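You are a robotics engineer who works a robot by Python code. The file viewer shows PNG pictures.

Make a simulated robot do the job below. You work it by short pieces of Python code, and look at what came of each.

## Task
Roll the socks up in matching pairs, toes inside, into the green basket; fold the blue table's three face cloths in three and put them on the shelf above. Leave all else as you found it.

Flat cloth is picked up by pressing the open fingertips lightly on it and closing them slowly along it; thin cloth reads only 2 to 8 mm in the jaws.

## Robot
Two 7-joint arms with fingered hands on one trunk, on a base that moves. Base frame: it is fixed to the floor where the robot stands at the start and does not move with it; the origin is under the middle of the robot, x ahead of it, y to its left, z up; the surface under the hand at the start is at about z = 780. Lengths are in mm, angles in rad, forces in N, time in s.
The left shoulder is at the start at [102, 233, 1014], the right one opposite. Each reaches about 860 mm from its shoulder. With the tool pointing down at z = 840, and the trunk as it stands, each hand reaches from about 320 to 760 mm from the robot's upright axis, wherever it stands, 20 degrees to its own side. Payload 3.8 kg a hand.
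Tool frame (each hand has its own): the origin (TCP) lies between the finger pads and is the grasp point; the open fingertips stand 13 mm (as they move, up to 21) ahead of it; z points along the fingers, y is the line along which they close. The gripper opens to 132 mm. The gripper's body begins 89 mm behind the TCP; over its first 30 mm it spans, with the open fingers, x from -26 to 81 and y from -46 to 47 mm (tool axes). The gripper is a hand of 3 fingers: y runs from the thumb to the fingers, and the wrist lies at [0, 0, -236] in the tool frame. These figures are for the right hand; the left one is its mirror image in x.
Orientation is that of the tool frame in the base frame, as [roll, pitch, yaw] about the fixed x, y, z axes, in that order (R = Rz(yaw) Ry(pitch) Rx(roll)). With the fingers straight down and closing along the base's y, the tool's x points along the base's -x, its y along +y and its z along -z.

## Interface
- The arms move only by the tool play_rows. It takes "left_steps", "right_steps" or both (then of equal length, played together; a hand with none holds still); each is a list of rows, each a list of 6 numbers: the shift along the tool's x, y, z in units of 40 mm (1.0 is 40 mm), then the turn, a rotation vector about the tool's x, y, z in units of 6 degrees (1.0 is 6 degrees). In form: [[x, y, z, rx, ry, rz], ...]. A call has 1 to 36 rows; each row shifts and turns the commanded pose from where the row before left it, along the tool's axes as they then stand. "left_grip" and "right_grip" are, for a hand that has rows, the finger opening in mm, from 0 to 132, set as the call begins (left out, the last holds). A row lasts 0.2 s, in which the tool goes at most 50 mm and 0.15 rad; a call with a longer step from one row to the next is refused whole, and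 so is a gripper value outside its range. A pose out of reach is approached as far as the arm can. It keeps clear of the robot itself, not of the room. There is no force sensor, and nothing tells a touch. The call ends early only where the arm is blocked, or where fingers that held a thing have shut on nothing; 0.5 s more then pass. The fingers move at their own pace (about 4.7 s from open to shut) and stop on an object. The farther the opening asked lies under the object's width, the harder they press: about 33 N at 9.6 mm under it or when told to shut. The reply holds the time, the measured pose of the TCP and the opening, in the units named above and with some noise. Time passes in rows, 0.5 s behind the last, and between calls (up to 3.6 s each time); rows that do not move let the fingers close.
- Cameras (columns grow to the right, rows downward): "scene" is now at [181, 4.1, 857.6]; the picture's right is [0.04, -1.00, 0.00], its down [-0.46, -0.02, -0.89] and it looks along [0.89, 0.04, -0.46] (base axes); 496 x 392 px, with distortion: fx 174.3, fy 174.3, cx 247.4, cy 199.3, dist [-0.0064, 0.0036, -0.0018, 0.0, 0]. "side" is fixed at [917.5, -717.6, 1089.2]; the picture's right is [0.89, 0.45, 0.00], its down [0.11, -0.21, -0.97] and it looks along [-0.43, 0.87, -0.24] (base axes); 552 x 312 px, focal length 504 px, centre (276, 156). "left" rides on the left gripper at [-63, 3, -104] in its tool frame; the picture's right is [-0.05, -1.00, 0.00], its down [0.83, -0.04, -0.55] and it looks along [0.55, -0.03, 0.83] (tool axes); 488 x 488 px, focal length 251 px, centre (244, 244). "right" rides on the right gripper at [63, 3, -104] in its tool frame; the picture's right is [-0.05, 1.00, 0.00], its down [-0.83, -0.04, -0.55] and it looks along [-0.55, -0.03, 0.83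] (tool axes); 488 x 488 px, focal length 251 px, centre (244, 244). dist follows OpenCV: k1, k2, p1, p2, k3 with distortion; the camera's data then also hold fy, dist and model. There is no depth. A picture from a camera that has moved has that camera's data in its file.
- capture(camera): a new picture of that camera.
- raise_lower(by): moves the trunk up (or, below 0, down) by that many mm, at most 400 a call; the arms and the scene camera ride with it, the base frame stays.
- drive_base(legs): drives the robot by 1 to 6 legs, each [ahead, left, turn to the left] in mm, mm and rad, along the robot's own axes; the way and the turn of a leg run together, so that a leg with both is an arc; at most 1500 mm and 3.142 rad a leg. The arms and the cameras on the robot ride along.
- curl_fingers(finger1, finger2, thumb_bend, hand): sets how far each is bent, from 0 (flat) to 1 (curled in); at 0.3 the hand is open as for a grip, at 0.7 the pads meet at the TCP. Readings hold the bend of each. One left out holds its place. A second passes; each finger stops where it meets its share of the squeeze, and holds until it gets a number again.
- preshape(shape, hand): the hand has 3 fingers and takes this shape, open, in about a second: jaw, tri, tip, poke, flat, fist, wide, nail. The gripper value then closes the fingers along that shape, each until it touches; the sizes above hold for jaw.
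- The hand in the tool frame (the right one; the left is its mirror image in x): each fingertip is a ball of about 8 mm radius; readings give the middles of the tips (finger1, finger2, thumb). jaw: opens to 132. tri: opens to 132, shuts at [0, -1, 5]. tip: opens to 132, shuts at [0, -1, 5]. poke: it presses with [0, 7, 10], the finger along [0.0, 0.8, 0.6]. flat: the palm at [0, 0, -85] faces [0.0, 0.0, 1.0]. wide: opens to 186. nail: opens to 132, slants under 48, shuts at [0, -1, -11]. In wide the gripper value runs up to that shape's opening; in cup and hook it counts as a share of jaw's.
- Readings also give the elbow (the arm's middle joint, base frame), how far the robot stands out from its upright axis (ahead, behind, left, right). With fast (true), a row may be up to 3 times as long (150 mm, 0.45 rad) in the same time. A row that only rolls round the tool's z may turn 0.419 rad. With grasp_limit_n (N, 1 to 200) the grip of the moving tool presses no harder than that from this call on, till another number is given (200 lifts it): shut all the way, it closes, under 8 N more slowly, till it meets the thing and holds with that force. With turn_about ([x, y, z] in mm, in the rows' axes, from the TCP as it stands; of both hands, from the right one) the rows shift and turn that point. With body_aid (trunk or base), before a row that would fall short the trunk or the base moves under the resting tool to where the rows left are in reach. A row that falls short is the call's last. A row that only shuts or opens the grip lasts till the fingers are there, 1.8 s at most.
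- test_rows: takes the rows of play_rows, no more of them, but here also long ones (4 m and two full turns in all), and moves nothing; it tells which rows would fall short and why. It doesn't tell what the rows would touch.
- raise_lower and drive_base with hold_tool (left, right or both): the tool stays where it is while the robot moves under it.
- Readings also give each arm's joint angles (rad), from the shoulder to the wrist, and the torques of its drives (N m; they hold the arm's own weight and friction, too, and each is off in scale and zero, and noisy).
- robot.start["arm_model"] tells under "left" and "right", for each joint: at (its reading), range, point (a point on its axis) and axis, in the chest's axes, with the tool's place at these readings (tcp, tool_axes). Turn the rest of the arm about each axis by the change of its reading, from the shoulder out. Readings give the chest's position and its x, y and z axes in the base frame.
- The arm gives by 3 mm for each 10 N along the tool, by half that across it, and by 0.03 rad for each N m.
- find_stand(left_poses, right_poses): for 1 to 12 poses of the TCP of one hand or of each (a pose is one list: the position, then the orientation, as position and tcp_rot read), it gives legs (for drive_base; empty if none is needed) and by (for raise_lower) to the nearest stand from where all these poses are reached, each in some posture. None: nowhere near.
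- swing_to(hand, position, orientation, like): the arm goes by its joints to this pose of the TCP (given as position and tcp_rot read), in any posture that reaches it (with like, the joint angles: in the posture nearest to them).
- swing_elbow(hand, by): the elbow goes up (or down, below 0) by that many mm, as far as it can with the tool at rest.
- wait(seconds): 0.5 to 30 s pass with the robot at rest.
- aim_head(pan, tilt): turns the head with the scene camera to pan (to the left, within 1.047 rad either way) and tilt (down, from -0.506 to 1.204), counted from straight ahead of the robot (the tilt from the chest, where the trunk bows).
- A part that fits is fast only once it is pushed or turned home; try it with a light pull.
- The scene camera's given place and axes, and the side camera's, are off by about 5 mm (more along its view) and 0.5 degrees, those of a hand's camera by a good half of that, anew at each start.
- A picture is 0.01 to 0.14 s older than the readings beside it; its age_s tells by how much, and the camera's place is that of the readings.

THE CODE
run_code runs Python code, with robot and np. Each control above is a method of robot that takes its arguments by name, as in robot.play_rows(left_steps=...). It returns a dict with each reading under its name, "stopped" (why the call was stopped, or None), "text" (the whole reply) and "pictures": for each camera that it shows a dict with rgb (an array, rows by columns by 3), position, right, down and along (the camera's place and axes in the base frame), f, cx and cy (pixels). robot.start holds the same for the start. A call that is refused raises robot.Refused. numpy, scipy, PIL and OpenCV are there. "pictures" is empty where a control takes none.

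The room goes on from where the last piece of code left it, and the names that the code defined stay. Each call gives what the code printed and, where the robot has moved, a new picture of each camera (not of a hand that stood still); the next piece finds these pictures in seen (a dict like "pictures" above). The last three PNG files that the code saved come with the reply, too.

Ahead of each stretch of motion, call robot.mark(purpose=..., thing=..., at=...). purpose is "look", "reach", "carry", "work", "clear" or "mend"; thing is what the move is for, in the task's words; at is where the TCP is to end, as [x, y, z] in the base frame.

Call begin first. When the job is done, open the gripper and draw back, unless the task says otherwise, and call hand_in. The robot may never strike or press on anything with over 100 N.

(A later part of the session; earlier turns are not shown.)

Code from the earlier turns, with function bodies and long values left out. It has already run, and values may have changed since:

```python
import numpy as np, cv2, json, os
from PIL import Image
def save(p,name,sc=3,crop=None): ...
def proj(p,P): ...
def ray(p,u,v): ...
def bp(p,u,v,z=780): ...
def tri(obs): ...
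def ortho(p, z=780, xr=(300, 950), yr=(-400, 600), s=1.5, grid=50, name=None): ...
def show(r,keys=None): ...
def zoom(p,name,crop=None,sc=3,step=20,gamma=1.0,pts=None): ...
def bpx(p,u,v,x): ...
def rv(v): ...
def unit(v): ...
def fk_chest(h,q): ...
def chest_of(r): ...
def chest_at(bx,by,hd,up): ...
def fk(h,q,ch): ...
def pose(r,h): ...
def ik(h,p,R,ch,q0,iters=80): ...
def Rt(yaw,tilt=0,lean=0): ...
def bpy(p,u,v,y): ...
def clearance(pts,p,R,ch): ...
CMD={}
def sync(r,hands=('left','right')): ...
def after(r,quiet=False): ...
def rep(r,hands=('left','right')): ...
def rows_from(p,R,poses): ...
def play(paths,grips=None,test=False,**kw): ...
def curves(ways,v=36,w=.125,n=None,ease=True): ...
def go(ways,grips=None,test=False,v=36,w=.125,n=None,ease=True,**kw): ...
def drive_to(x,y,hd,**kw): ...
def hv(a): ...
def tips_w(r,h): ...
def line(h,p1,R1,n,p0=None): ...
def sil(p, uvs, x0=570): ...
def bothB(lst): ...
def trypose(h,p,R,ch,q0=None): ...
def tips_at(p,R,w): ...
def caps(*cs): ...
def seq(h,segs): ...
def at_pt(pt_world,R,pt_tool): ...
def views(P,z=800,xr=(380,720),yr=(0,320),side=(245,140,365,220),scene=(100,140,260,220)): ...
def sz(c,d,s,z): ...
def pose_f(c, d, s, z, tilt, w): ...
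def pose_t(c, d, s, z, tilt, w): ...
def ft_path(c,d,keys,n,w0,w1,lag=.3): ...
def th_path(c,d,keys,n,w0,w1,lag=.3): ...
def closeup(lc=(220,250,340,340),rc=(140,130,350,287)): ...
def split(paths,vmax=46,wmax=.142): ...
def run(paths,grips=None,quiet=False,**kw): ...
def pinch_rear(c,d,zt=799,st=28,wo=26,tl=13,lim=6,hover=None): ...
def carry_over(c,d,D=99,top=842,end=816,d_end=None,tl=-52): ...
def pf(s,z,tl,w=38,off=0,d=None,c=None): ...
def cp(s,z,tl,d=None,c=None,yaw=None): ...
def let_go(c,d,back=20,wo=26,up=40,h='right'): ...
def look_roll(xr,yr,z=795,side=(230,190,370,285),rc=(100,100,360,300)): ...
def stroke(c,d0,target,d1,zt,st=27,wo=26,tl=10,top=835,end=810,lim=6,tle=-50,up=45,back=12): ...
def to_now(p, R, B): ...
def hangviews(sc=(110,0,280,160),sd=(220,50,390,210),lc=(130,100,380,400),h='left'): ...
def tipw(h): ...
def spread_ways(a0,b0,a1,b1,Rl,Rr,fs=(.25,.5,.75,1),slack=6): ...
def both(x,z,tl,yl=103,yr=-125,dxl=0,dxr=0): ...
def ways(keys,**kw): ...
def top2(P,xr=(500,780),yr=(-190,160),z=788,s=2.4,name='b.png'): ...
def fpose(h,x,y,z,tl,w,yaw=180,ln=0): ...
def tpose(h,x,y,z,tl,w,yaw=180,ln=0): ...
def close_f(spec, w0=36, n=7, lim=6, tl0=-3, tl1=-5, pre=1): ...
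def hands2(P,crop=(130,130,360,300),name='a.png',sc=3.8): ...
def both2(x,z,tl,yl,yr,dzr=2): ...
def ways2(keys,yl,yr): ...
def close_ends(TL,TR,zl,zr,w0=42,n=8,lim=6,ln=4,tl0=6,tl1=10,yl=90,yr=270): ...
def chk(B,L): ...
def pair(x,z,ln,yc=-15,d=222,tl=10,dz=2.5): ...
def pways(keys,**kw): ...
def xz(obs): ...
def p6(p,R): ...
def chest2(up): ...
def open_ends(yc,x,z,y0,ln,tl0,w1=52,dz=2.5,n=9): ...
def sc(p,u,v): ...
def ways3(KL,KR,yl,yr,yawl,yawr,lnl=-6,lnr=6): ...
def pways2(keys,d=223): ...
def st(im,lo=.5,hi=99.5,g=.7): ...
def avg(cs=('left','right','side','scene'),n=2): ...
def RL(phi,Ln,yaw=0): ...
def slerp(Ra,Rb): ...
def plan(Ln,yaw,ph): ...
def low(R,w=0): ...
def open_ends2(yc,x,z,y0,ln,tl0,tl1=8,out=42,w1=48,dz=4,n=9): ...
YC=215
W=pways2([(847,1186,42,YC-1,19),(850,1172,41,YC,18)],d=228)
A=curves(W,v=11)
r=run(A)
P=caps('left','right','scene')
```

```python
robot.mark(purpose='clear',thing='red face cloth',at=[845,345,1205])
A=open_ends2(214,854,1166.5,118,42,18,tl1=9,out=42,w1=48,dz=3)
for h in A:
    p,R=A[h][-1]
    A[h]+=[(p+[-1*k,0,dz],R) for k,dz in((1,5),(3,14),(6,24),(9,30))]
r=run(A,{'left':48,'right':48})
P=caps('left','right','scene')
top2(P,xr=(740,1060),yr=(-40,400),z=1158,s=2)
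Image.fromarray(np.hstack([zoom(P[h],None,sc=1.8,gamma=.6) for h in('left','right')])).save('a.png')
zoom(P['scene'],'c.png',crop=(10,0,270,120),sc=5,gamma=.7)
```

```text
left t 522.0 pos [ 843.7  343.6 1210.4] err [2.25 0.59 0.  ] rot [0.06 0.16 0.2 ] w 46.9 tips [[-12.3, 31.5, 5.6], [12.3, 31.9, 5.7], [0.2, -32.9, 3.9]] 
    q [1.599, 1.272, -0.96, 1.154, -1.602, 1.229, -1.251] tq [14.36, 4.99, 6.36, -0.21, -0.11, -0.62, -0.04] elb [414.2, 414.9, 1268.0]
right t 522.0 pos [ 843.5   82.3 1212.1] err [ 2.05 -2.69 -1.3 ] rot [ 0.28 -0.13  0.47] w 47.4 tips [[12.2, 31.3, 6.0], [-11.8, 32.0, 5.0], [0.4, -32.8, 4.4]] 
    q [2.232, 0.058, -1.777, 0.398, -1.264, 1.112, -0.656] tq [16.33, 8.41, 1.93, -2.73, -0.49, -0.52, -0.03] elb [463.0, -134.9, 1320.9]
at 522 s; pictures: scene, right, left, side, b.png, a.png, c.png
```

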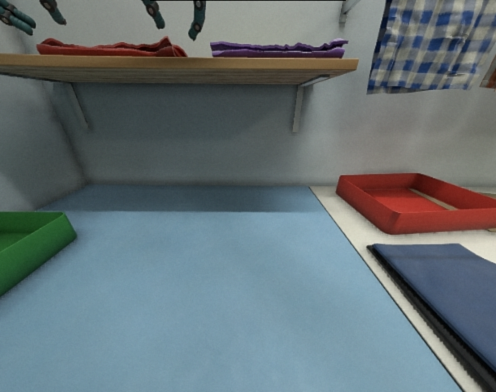

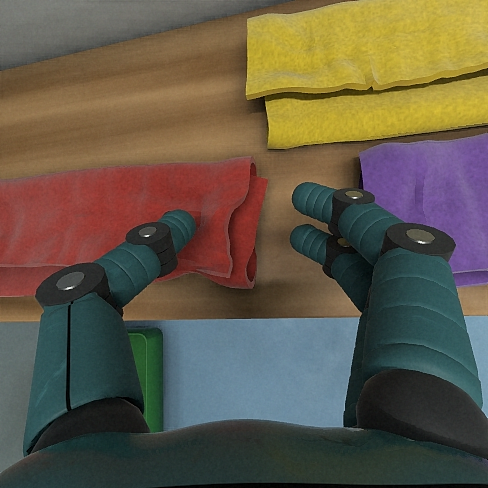

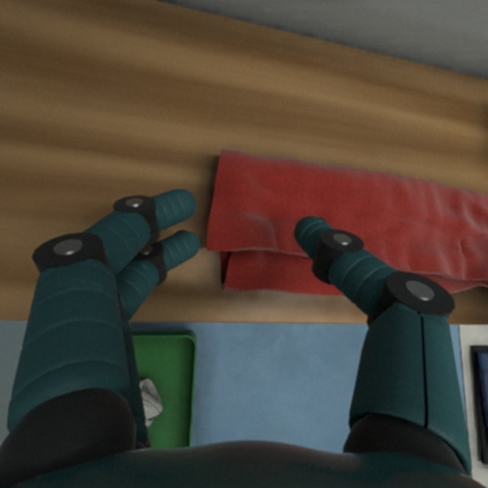

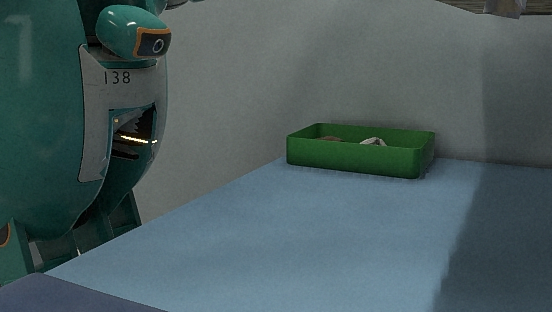

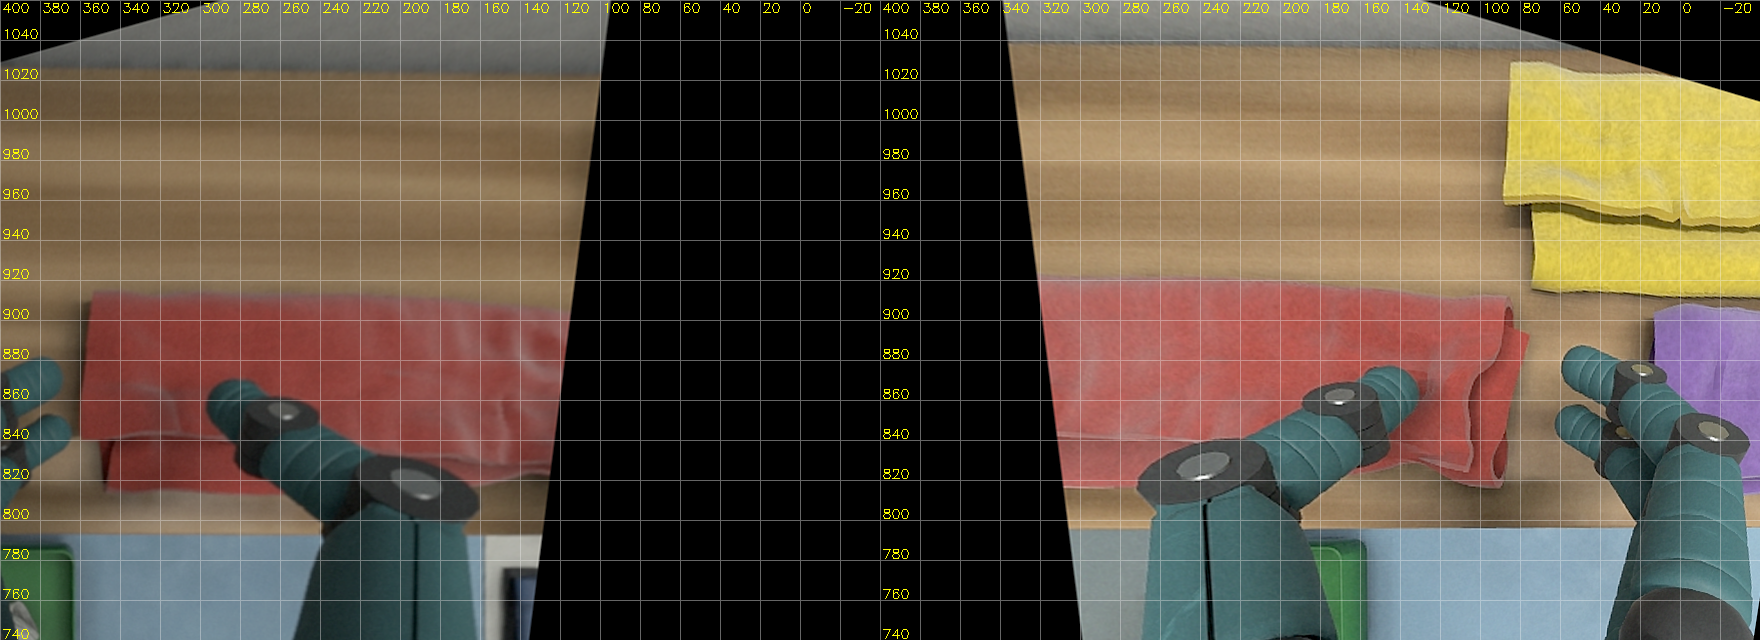

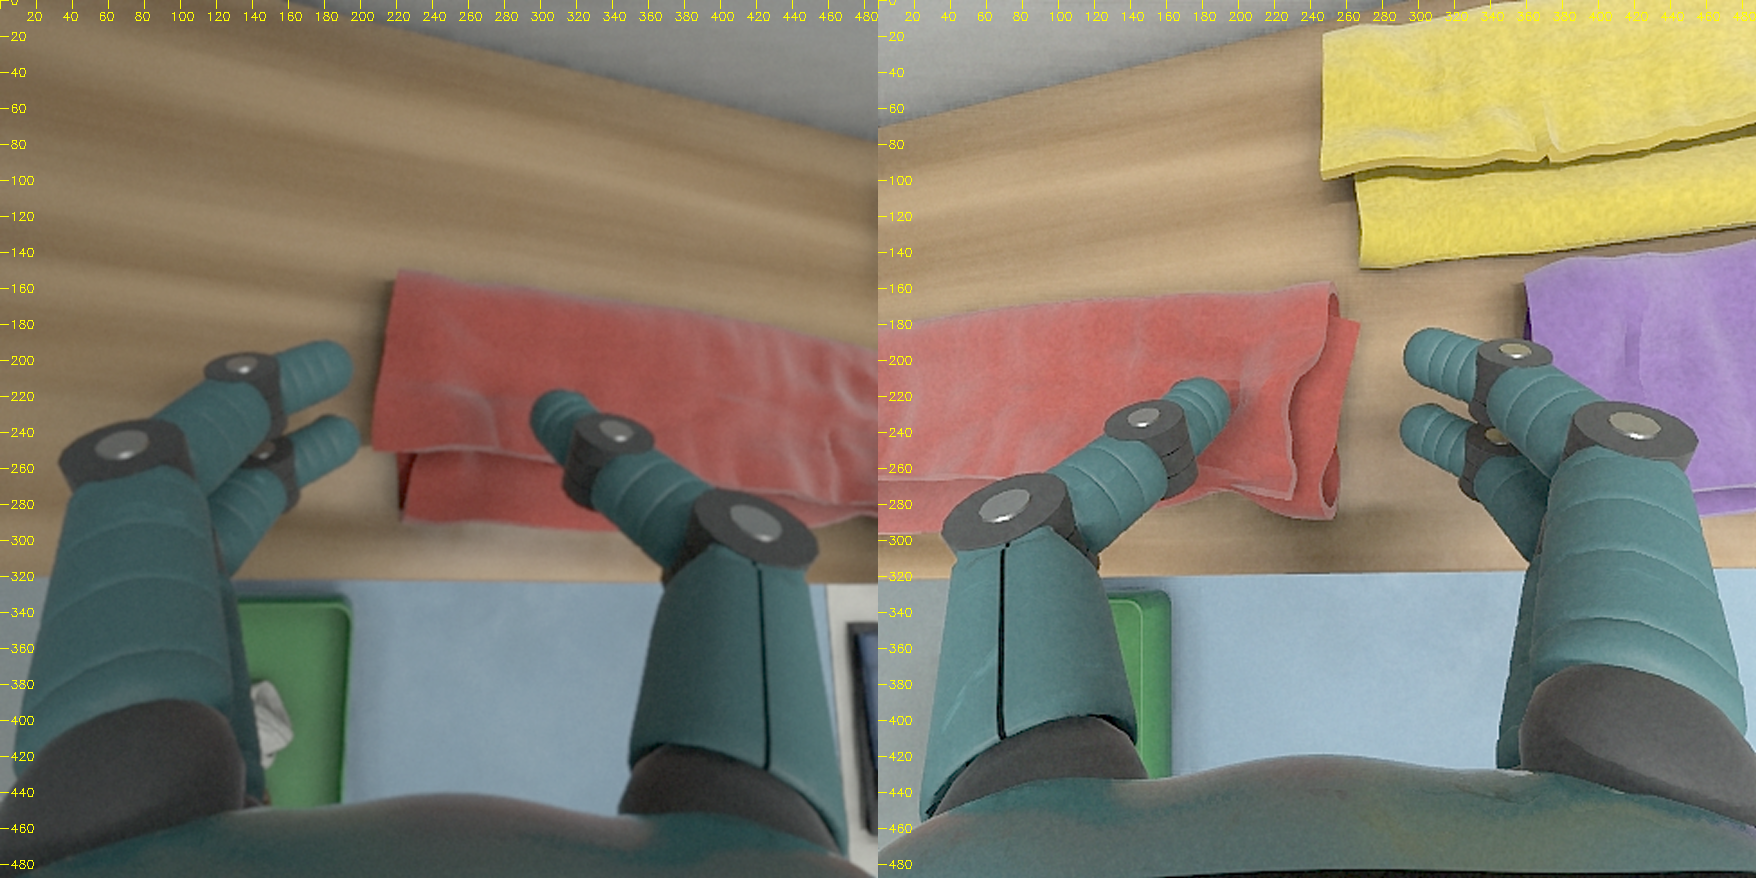

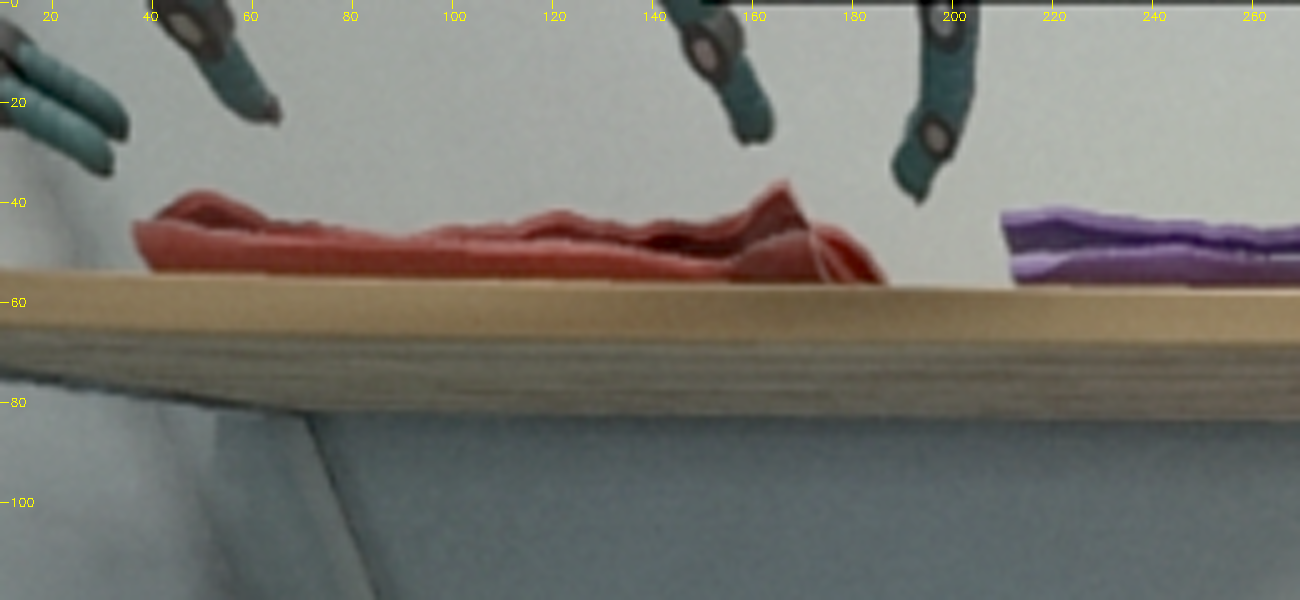

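```python
print(tri([(P['right'],229,277),(P['scene'],166.5,36)]),tri([(P['right'],229,277),sc(P['scene'],166.5,36)]))
robot.mark(purpose='work',thing='red face cloth',at=[832,84,1174])
WR=[tpose('right',838,117,1201,5,48,270,-43),tpose('right',835,117,1183,2,48,270,-44),tpose('right',835,117,1170,1,48,270,-44)]
A=curves({'right':WR},v=11)
A['right']+=[A['right'][-1]]+[tpose('right',835-dx,117-dy,1170+dz,1+t,48,270,-44) for dx,dy,dz,t in((1,0,5,0),(3,0,16,1),(9,2,30,3),(20,5,42,5))]
n=len(A['right']);print(n)
pl,Rl=CMD['left']
B=curves({'left':[(pl+[-55,0,8],Rt(92,7,36)),(np.array([700,345,1205.]),Rt(96,3,26))]},n=n)
A['left']=B['left']
r=run(A,{'left':100})
P=caps('left','right','scene')
Image.fromarray(np.hstack([zoom(P[h],None,sc=1.8,gamma=.6) for h in('left','right')])).save('a.png')
zoom(P['scene'],'c.png',crop=(10,0,370,120),sc=4.5,gamma=.7)
```

```text
(array([ 823.83,   99.61, 1181.17]), [0.12457773484828472, 0.12457773484826384]) (array([ 824.73,   94.47, 1190.04]), [3.001469558944865, 3.0014695589448186])
11
right t 524.7 pos [ 815.1   76.5 1210.3] err [ 3.02 -2.36 -1.26] rot [ 0.14 -0.29  0.23] w 47.3 tips [[12.2, 31.3, 6.0], [-11.8, 32.0, 5.0], [0.4, -32.8, 4.4]] 
    q [2.325, 0.209, -1.843, 0.805, -1.346, 1.063, -0.408] tq [15.73, 7.9, 3.37, -3.97, -0.52, -0.21, -0.09] elb [460.1, -171.9, 1364.9]
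left t 524.7 pos [ 702.3  345.9 1205.9] err [2.3 0.9 0.9] rot [-0.14  0.24  0.12] w 98.4 tips [[-11.5, 57.9, 4.5], [13.2, 58.4, 4.9], [0.0, -58.8, 5.5]] 
    q [1.656, 1.517, -1.004, 1.562, -1.504, 1.576, -0.993] tq [11.24, 2.86, 6.77, -1.57, -0.23, -0.35, -0.03] elb [349.0, 452.0, 1293.9]
at 525 s; pictures: scene, right, left, side, a.png, c.png
```

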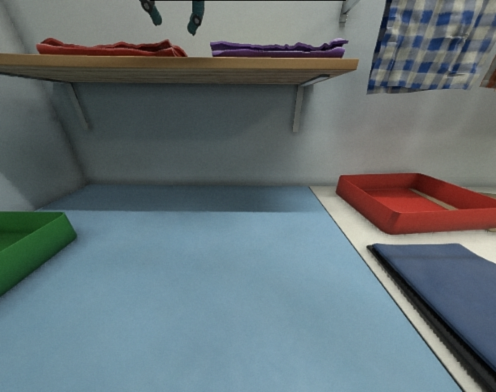

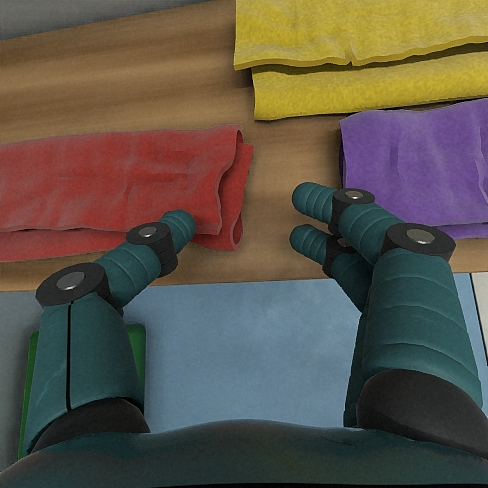

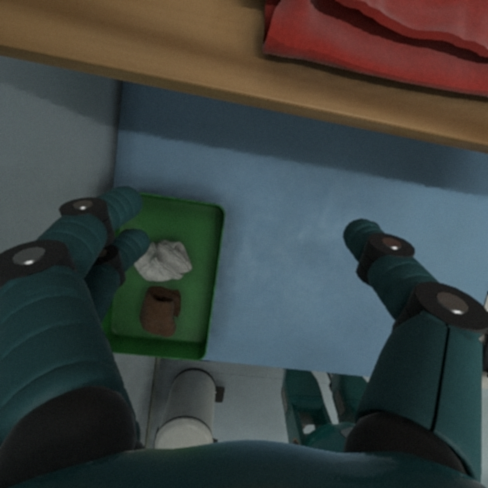

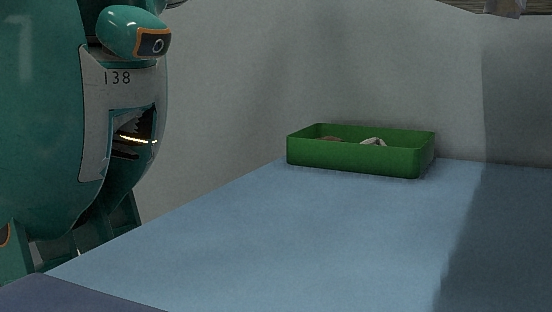

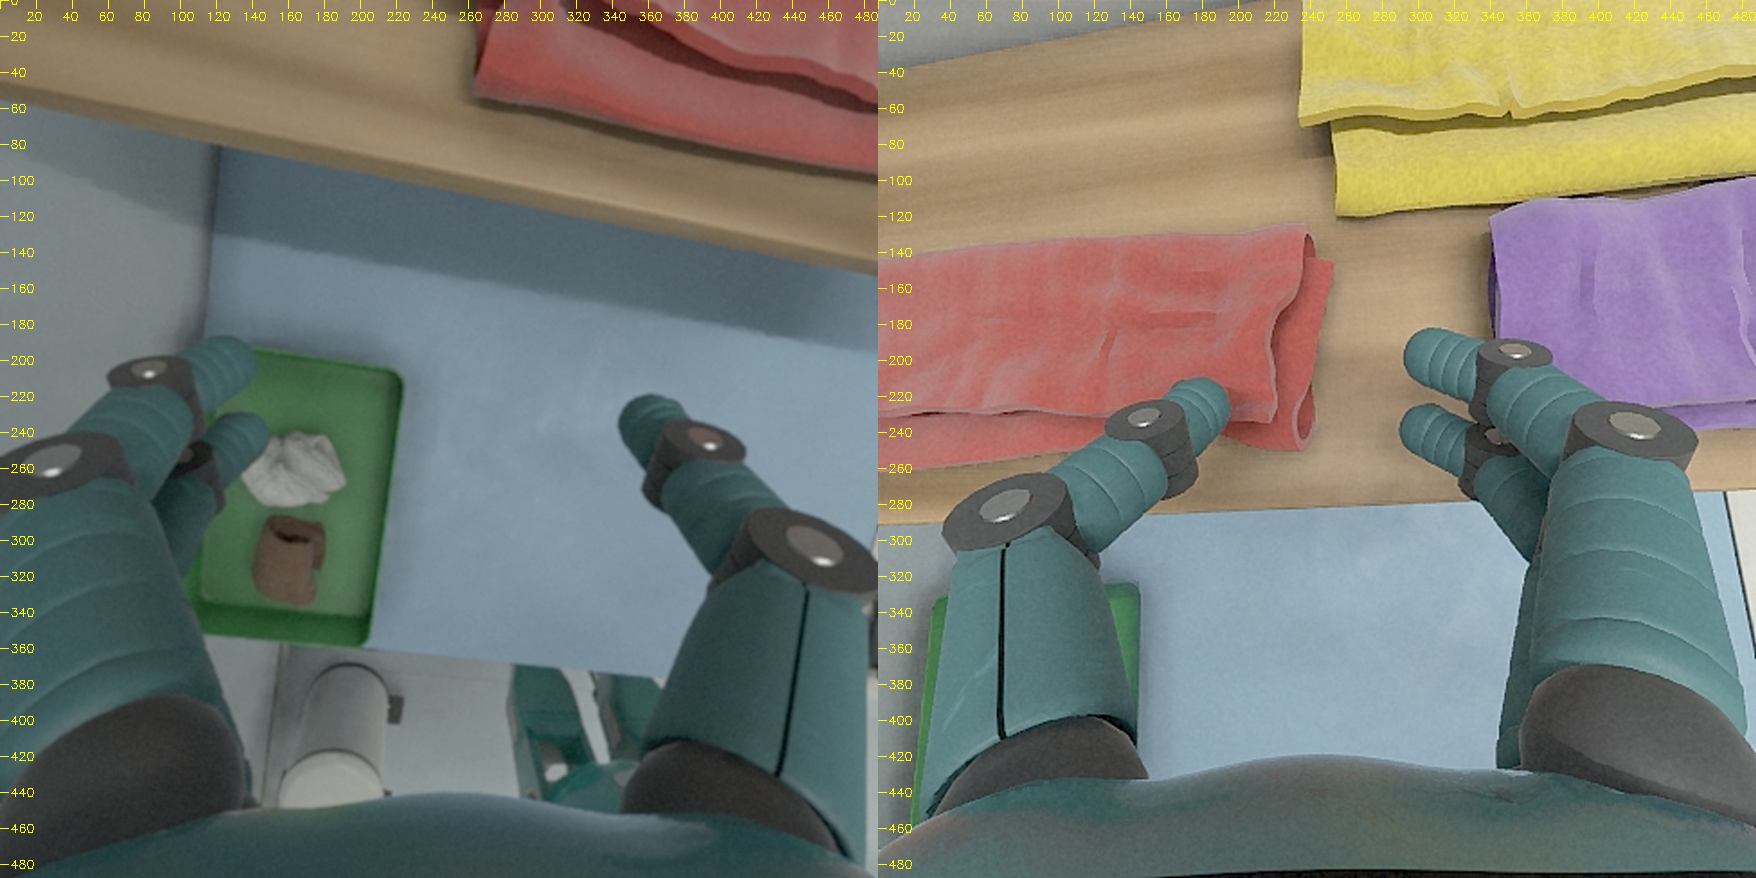

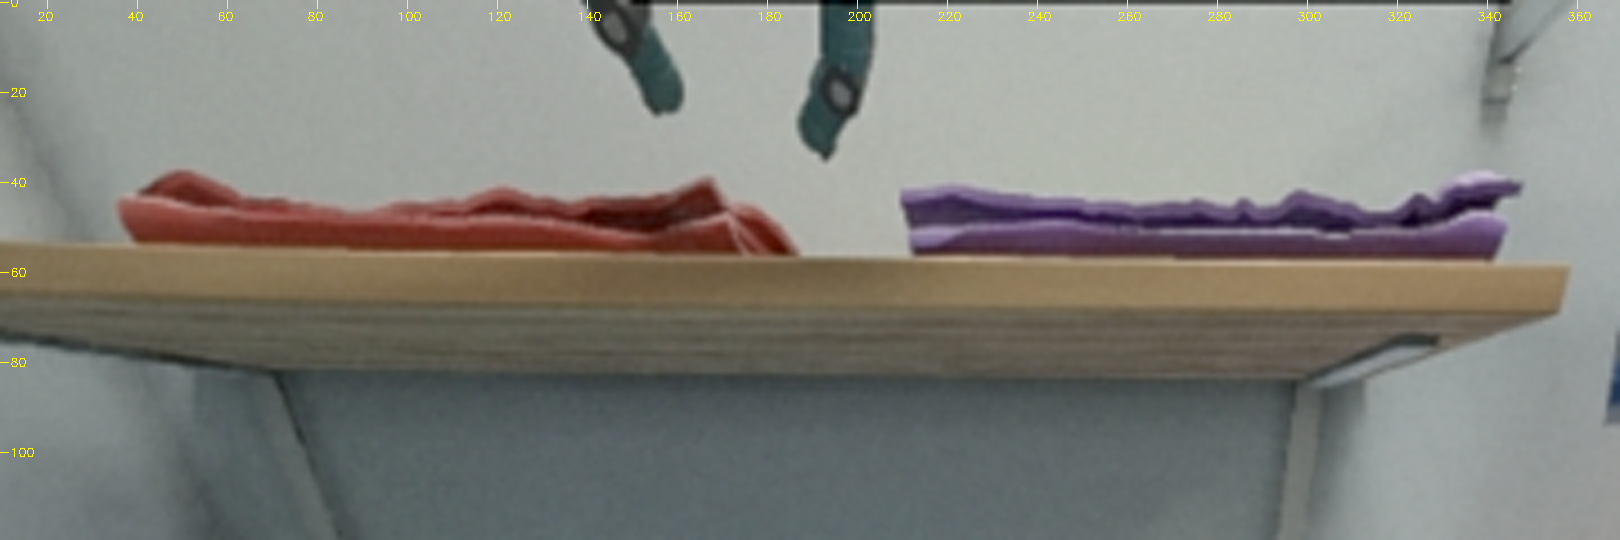

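```python
robot.mark(purpose='clear',thing='face cloths',at=[535,365,1010])
W={'left':[(np.array([640,350,1170.]),Rt(85,-3,20)),(np.array([575,358,1085.]),Rt(62,-10,10)),(np.array([535,365,1005.]),Rt(40,-14,4))],
   'right':[(np.array([725,25,1212.]),Rt(268,6,-34)),(np.array([635,-70,1150.]),Rt(264,6,-26)),(np.array([570,-150,1040.]),Rt(260,6,-20))]}
A=curves(W,v=40,w=.13);print(len(A['left']))
r=run(A,{'left':120,'right':120})
P=avg(n=3)
zoom(P['left'],'a.png',sc=2.6,gamma=.6)
pts=proj(P['left'],np.array([[595,465,810],[470,485,810]]));print(pts)
c=pts.mean(0).astype(int)
Image.fromarray(st(zoom(P['left'],None,crop=(max(0,c[0]-100),max(0,c[1]-90),c[0]+100,c[1]+90),sc=6,step=20))).save('b.png')
```

```text
12
left t 527.6 pos [ 536.1  366.6 1006.5] err [1.1 1.6 1.5] rot [0.15 0.1  0.26] w 119.0 tips [[-11.1, 68.5, 4.7], [12.0, 67.5, 4.5], [0.1, -69.2, 3.9]] 
    q [1.241, 1.922, -1.147, 2.229, -1.557, 1.237, -1.78] tq [5.63, 5.38, 6.34, -1.93, -0.23, -0.08, 0.06] elb [227.0, 488.0, 1291.0]
right t 527.6 pos [ 571.2 -151.4 1038.5] err [ 1.2 -1.4 -1.5] rot [ 0.16 -0.13 -0.07] w 119.7 tips [[12.0, 68.2, 6.9], [-12.1, 67.8, 4.7], [-0.1, -68.4, 3.4]] 
    q [2.423, 0.96, -2.07, 2.26, -1.524, 0.881, 0.298] tq [10.71, 1.17, 4.49, -2.22, -0.23, 0.16, -0.04] elb [419.1, -401.0, 1424.0]
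[[198.01 179.65]
 [255.09 252.41]]
at 528 s; pictures: scene, right, left, side, a.png, b.png
```

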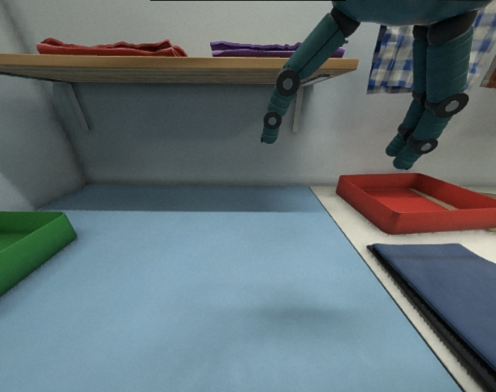

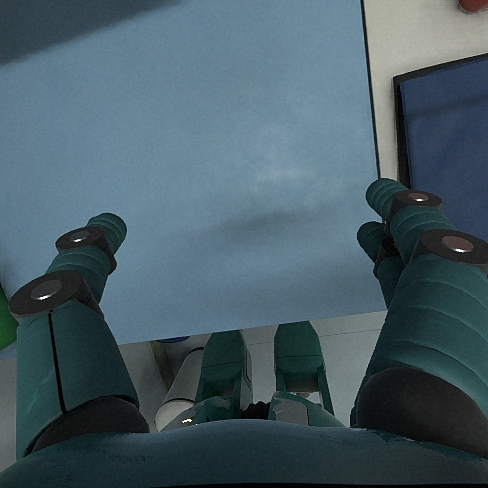

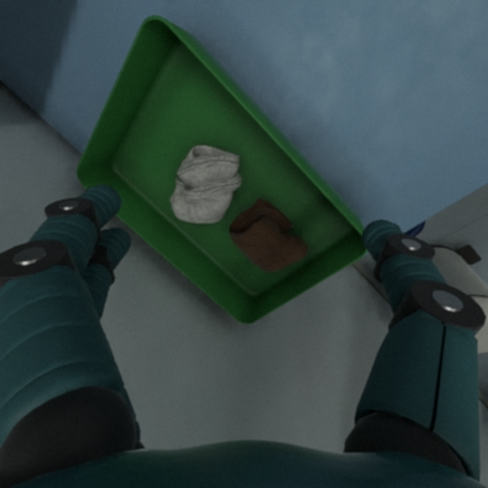

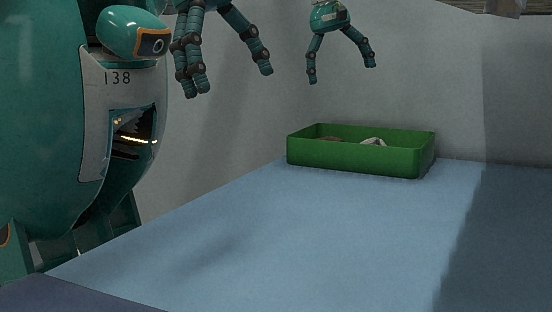

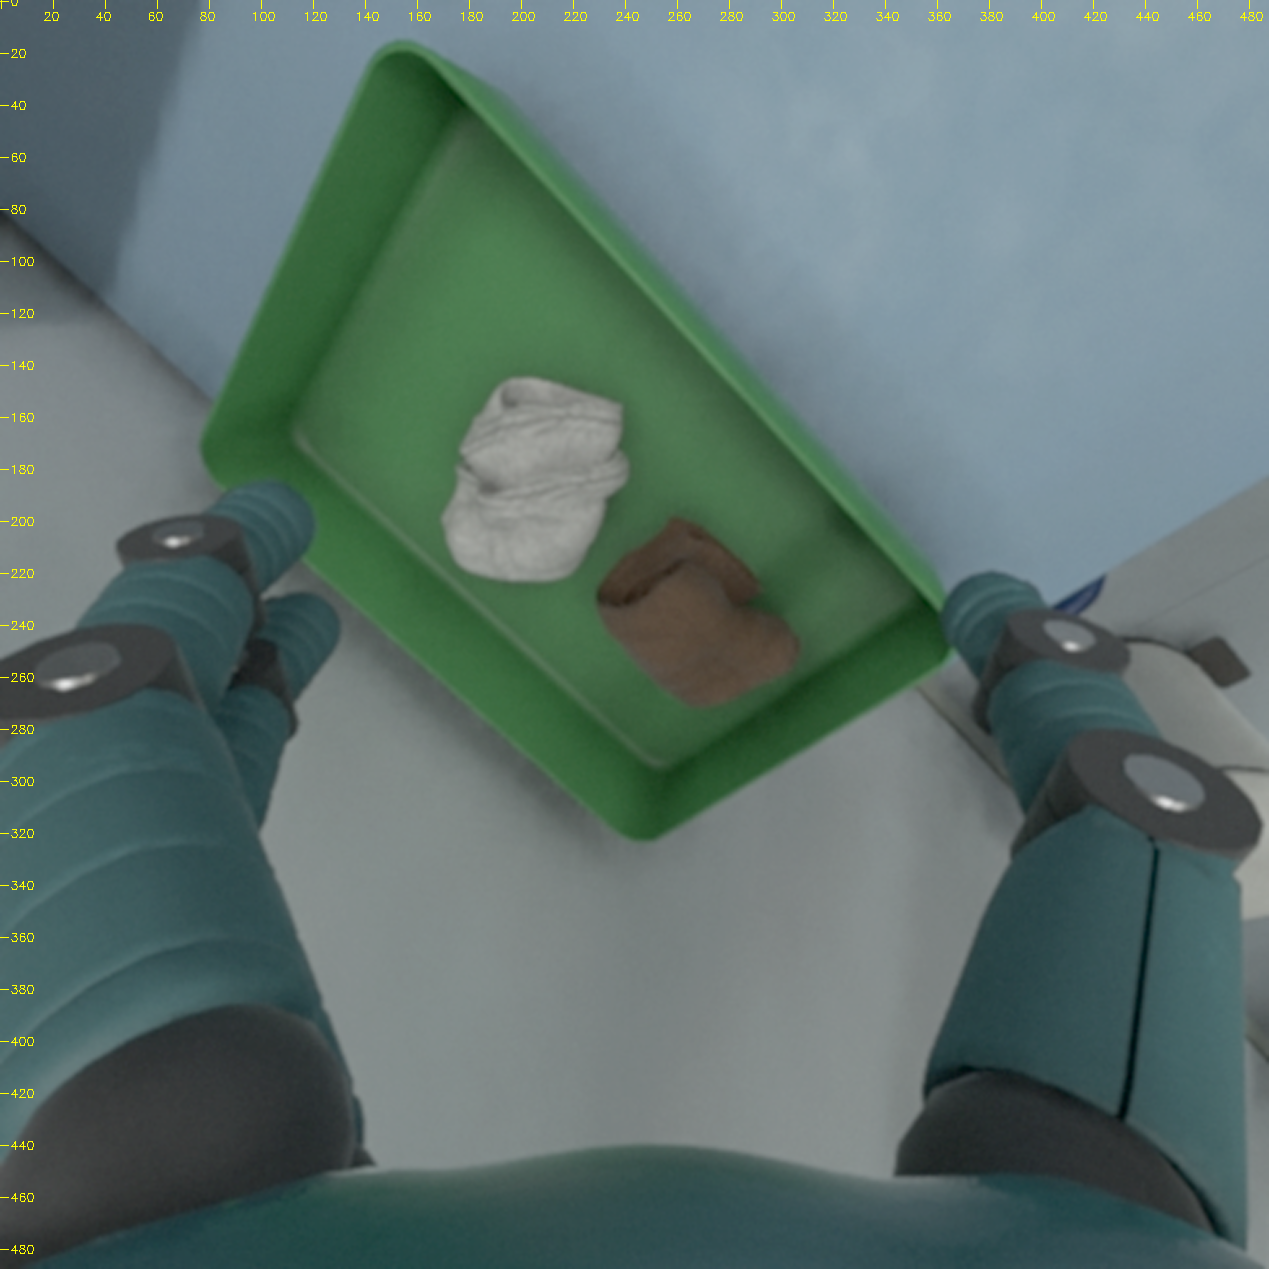

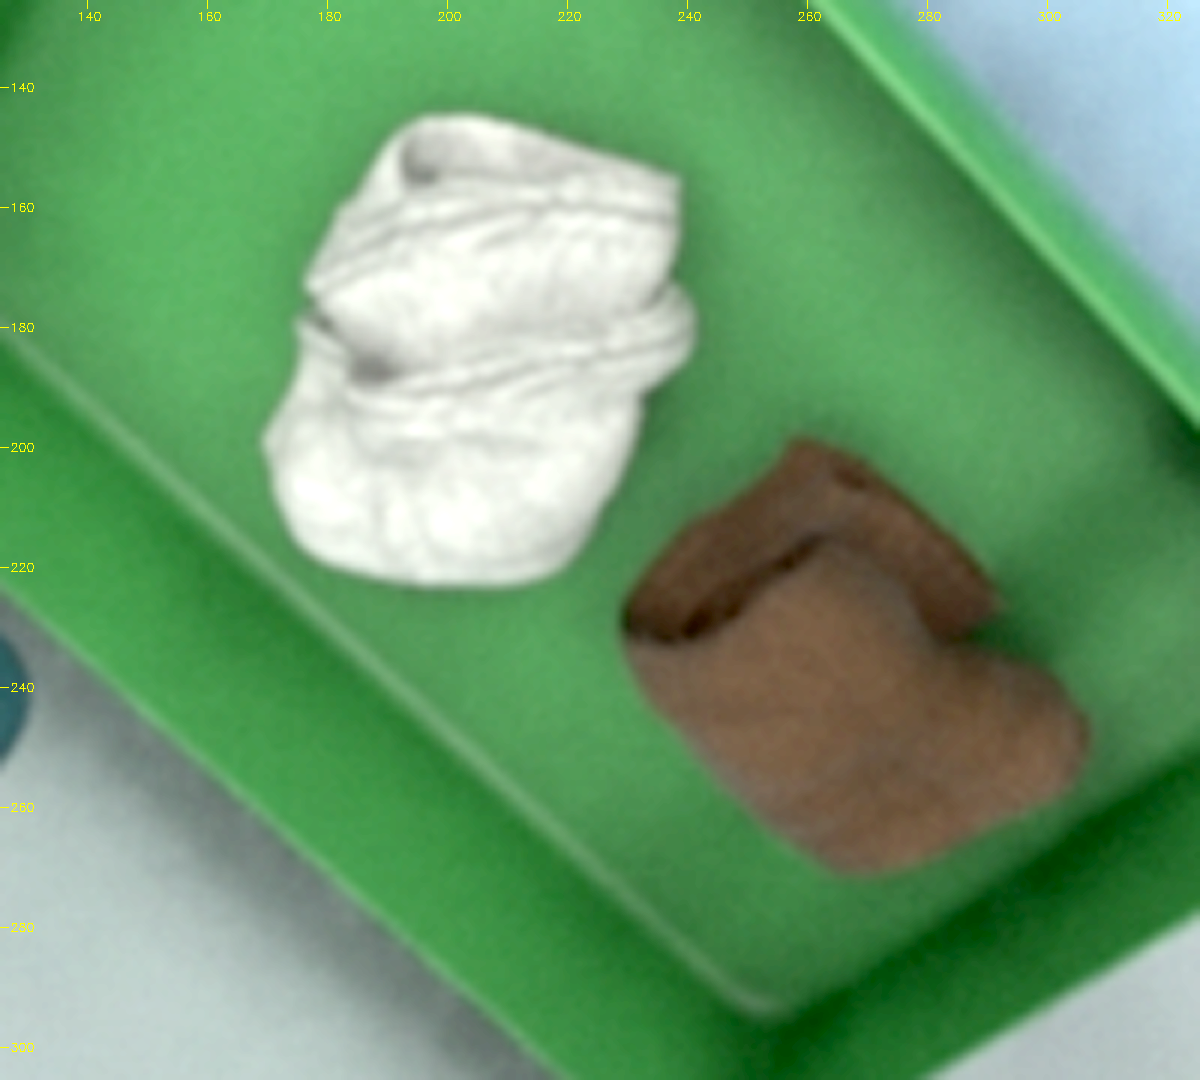

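Request:
hand_in()

```text
Handed in.
```

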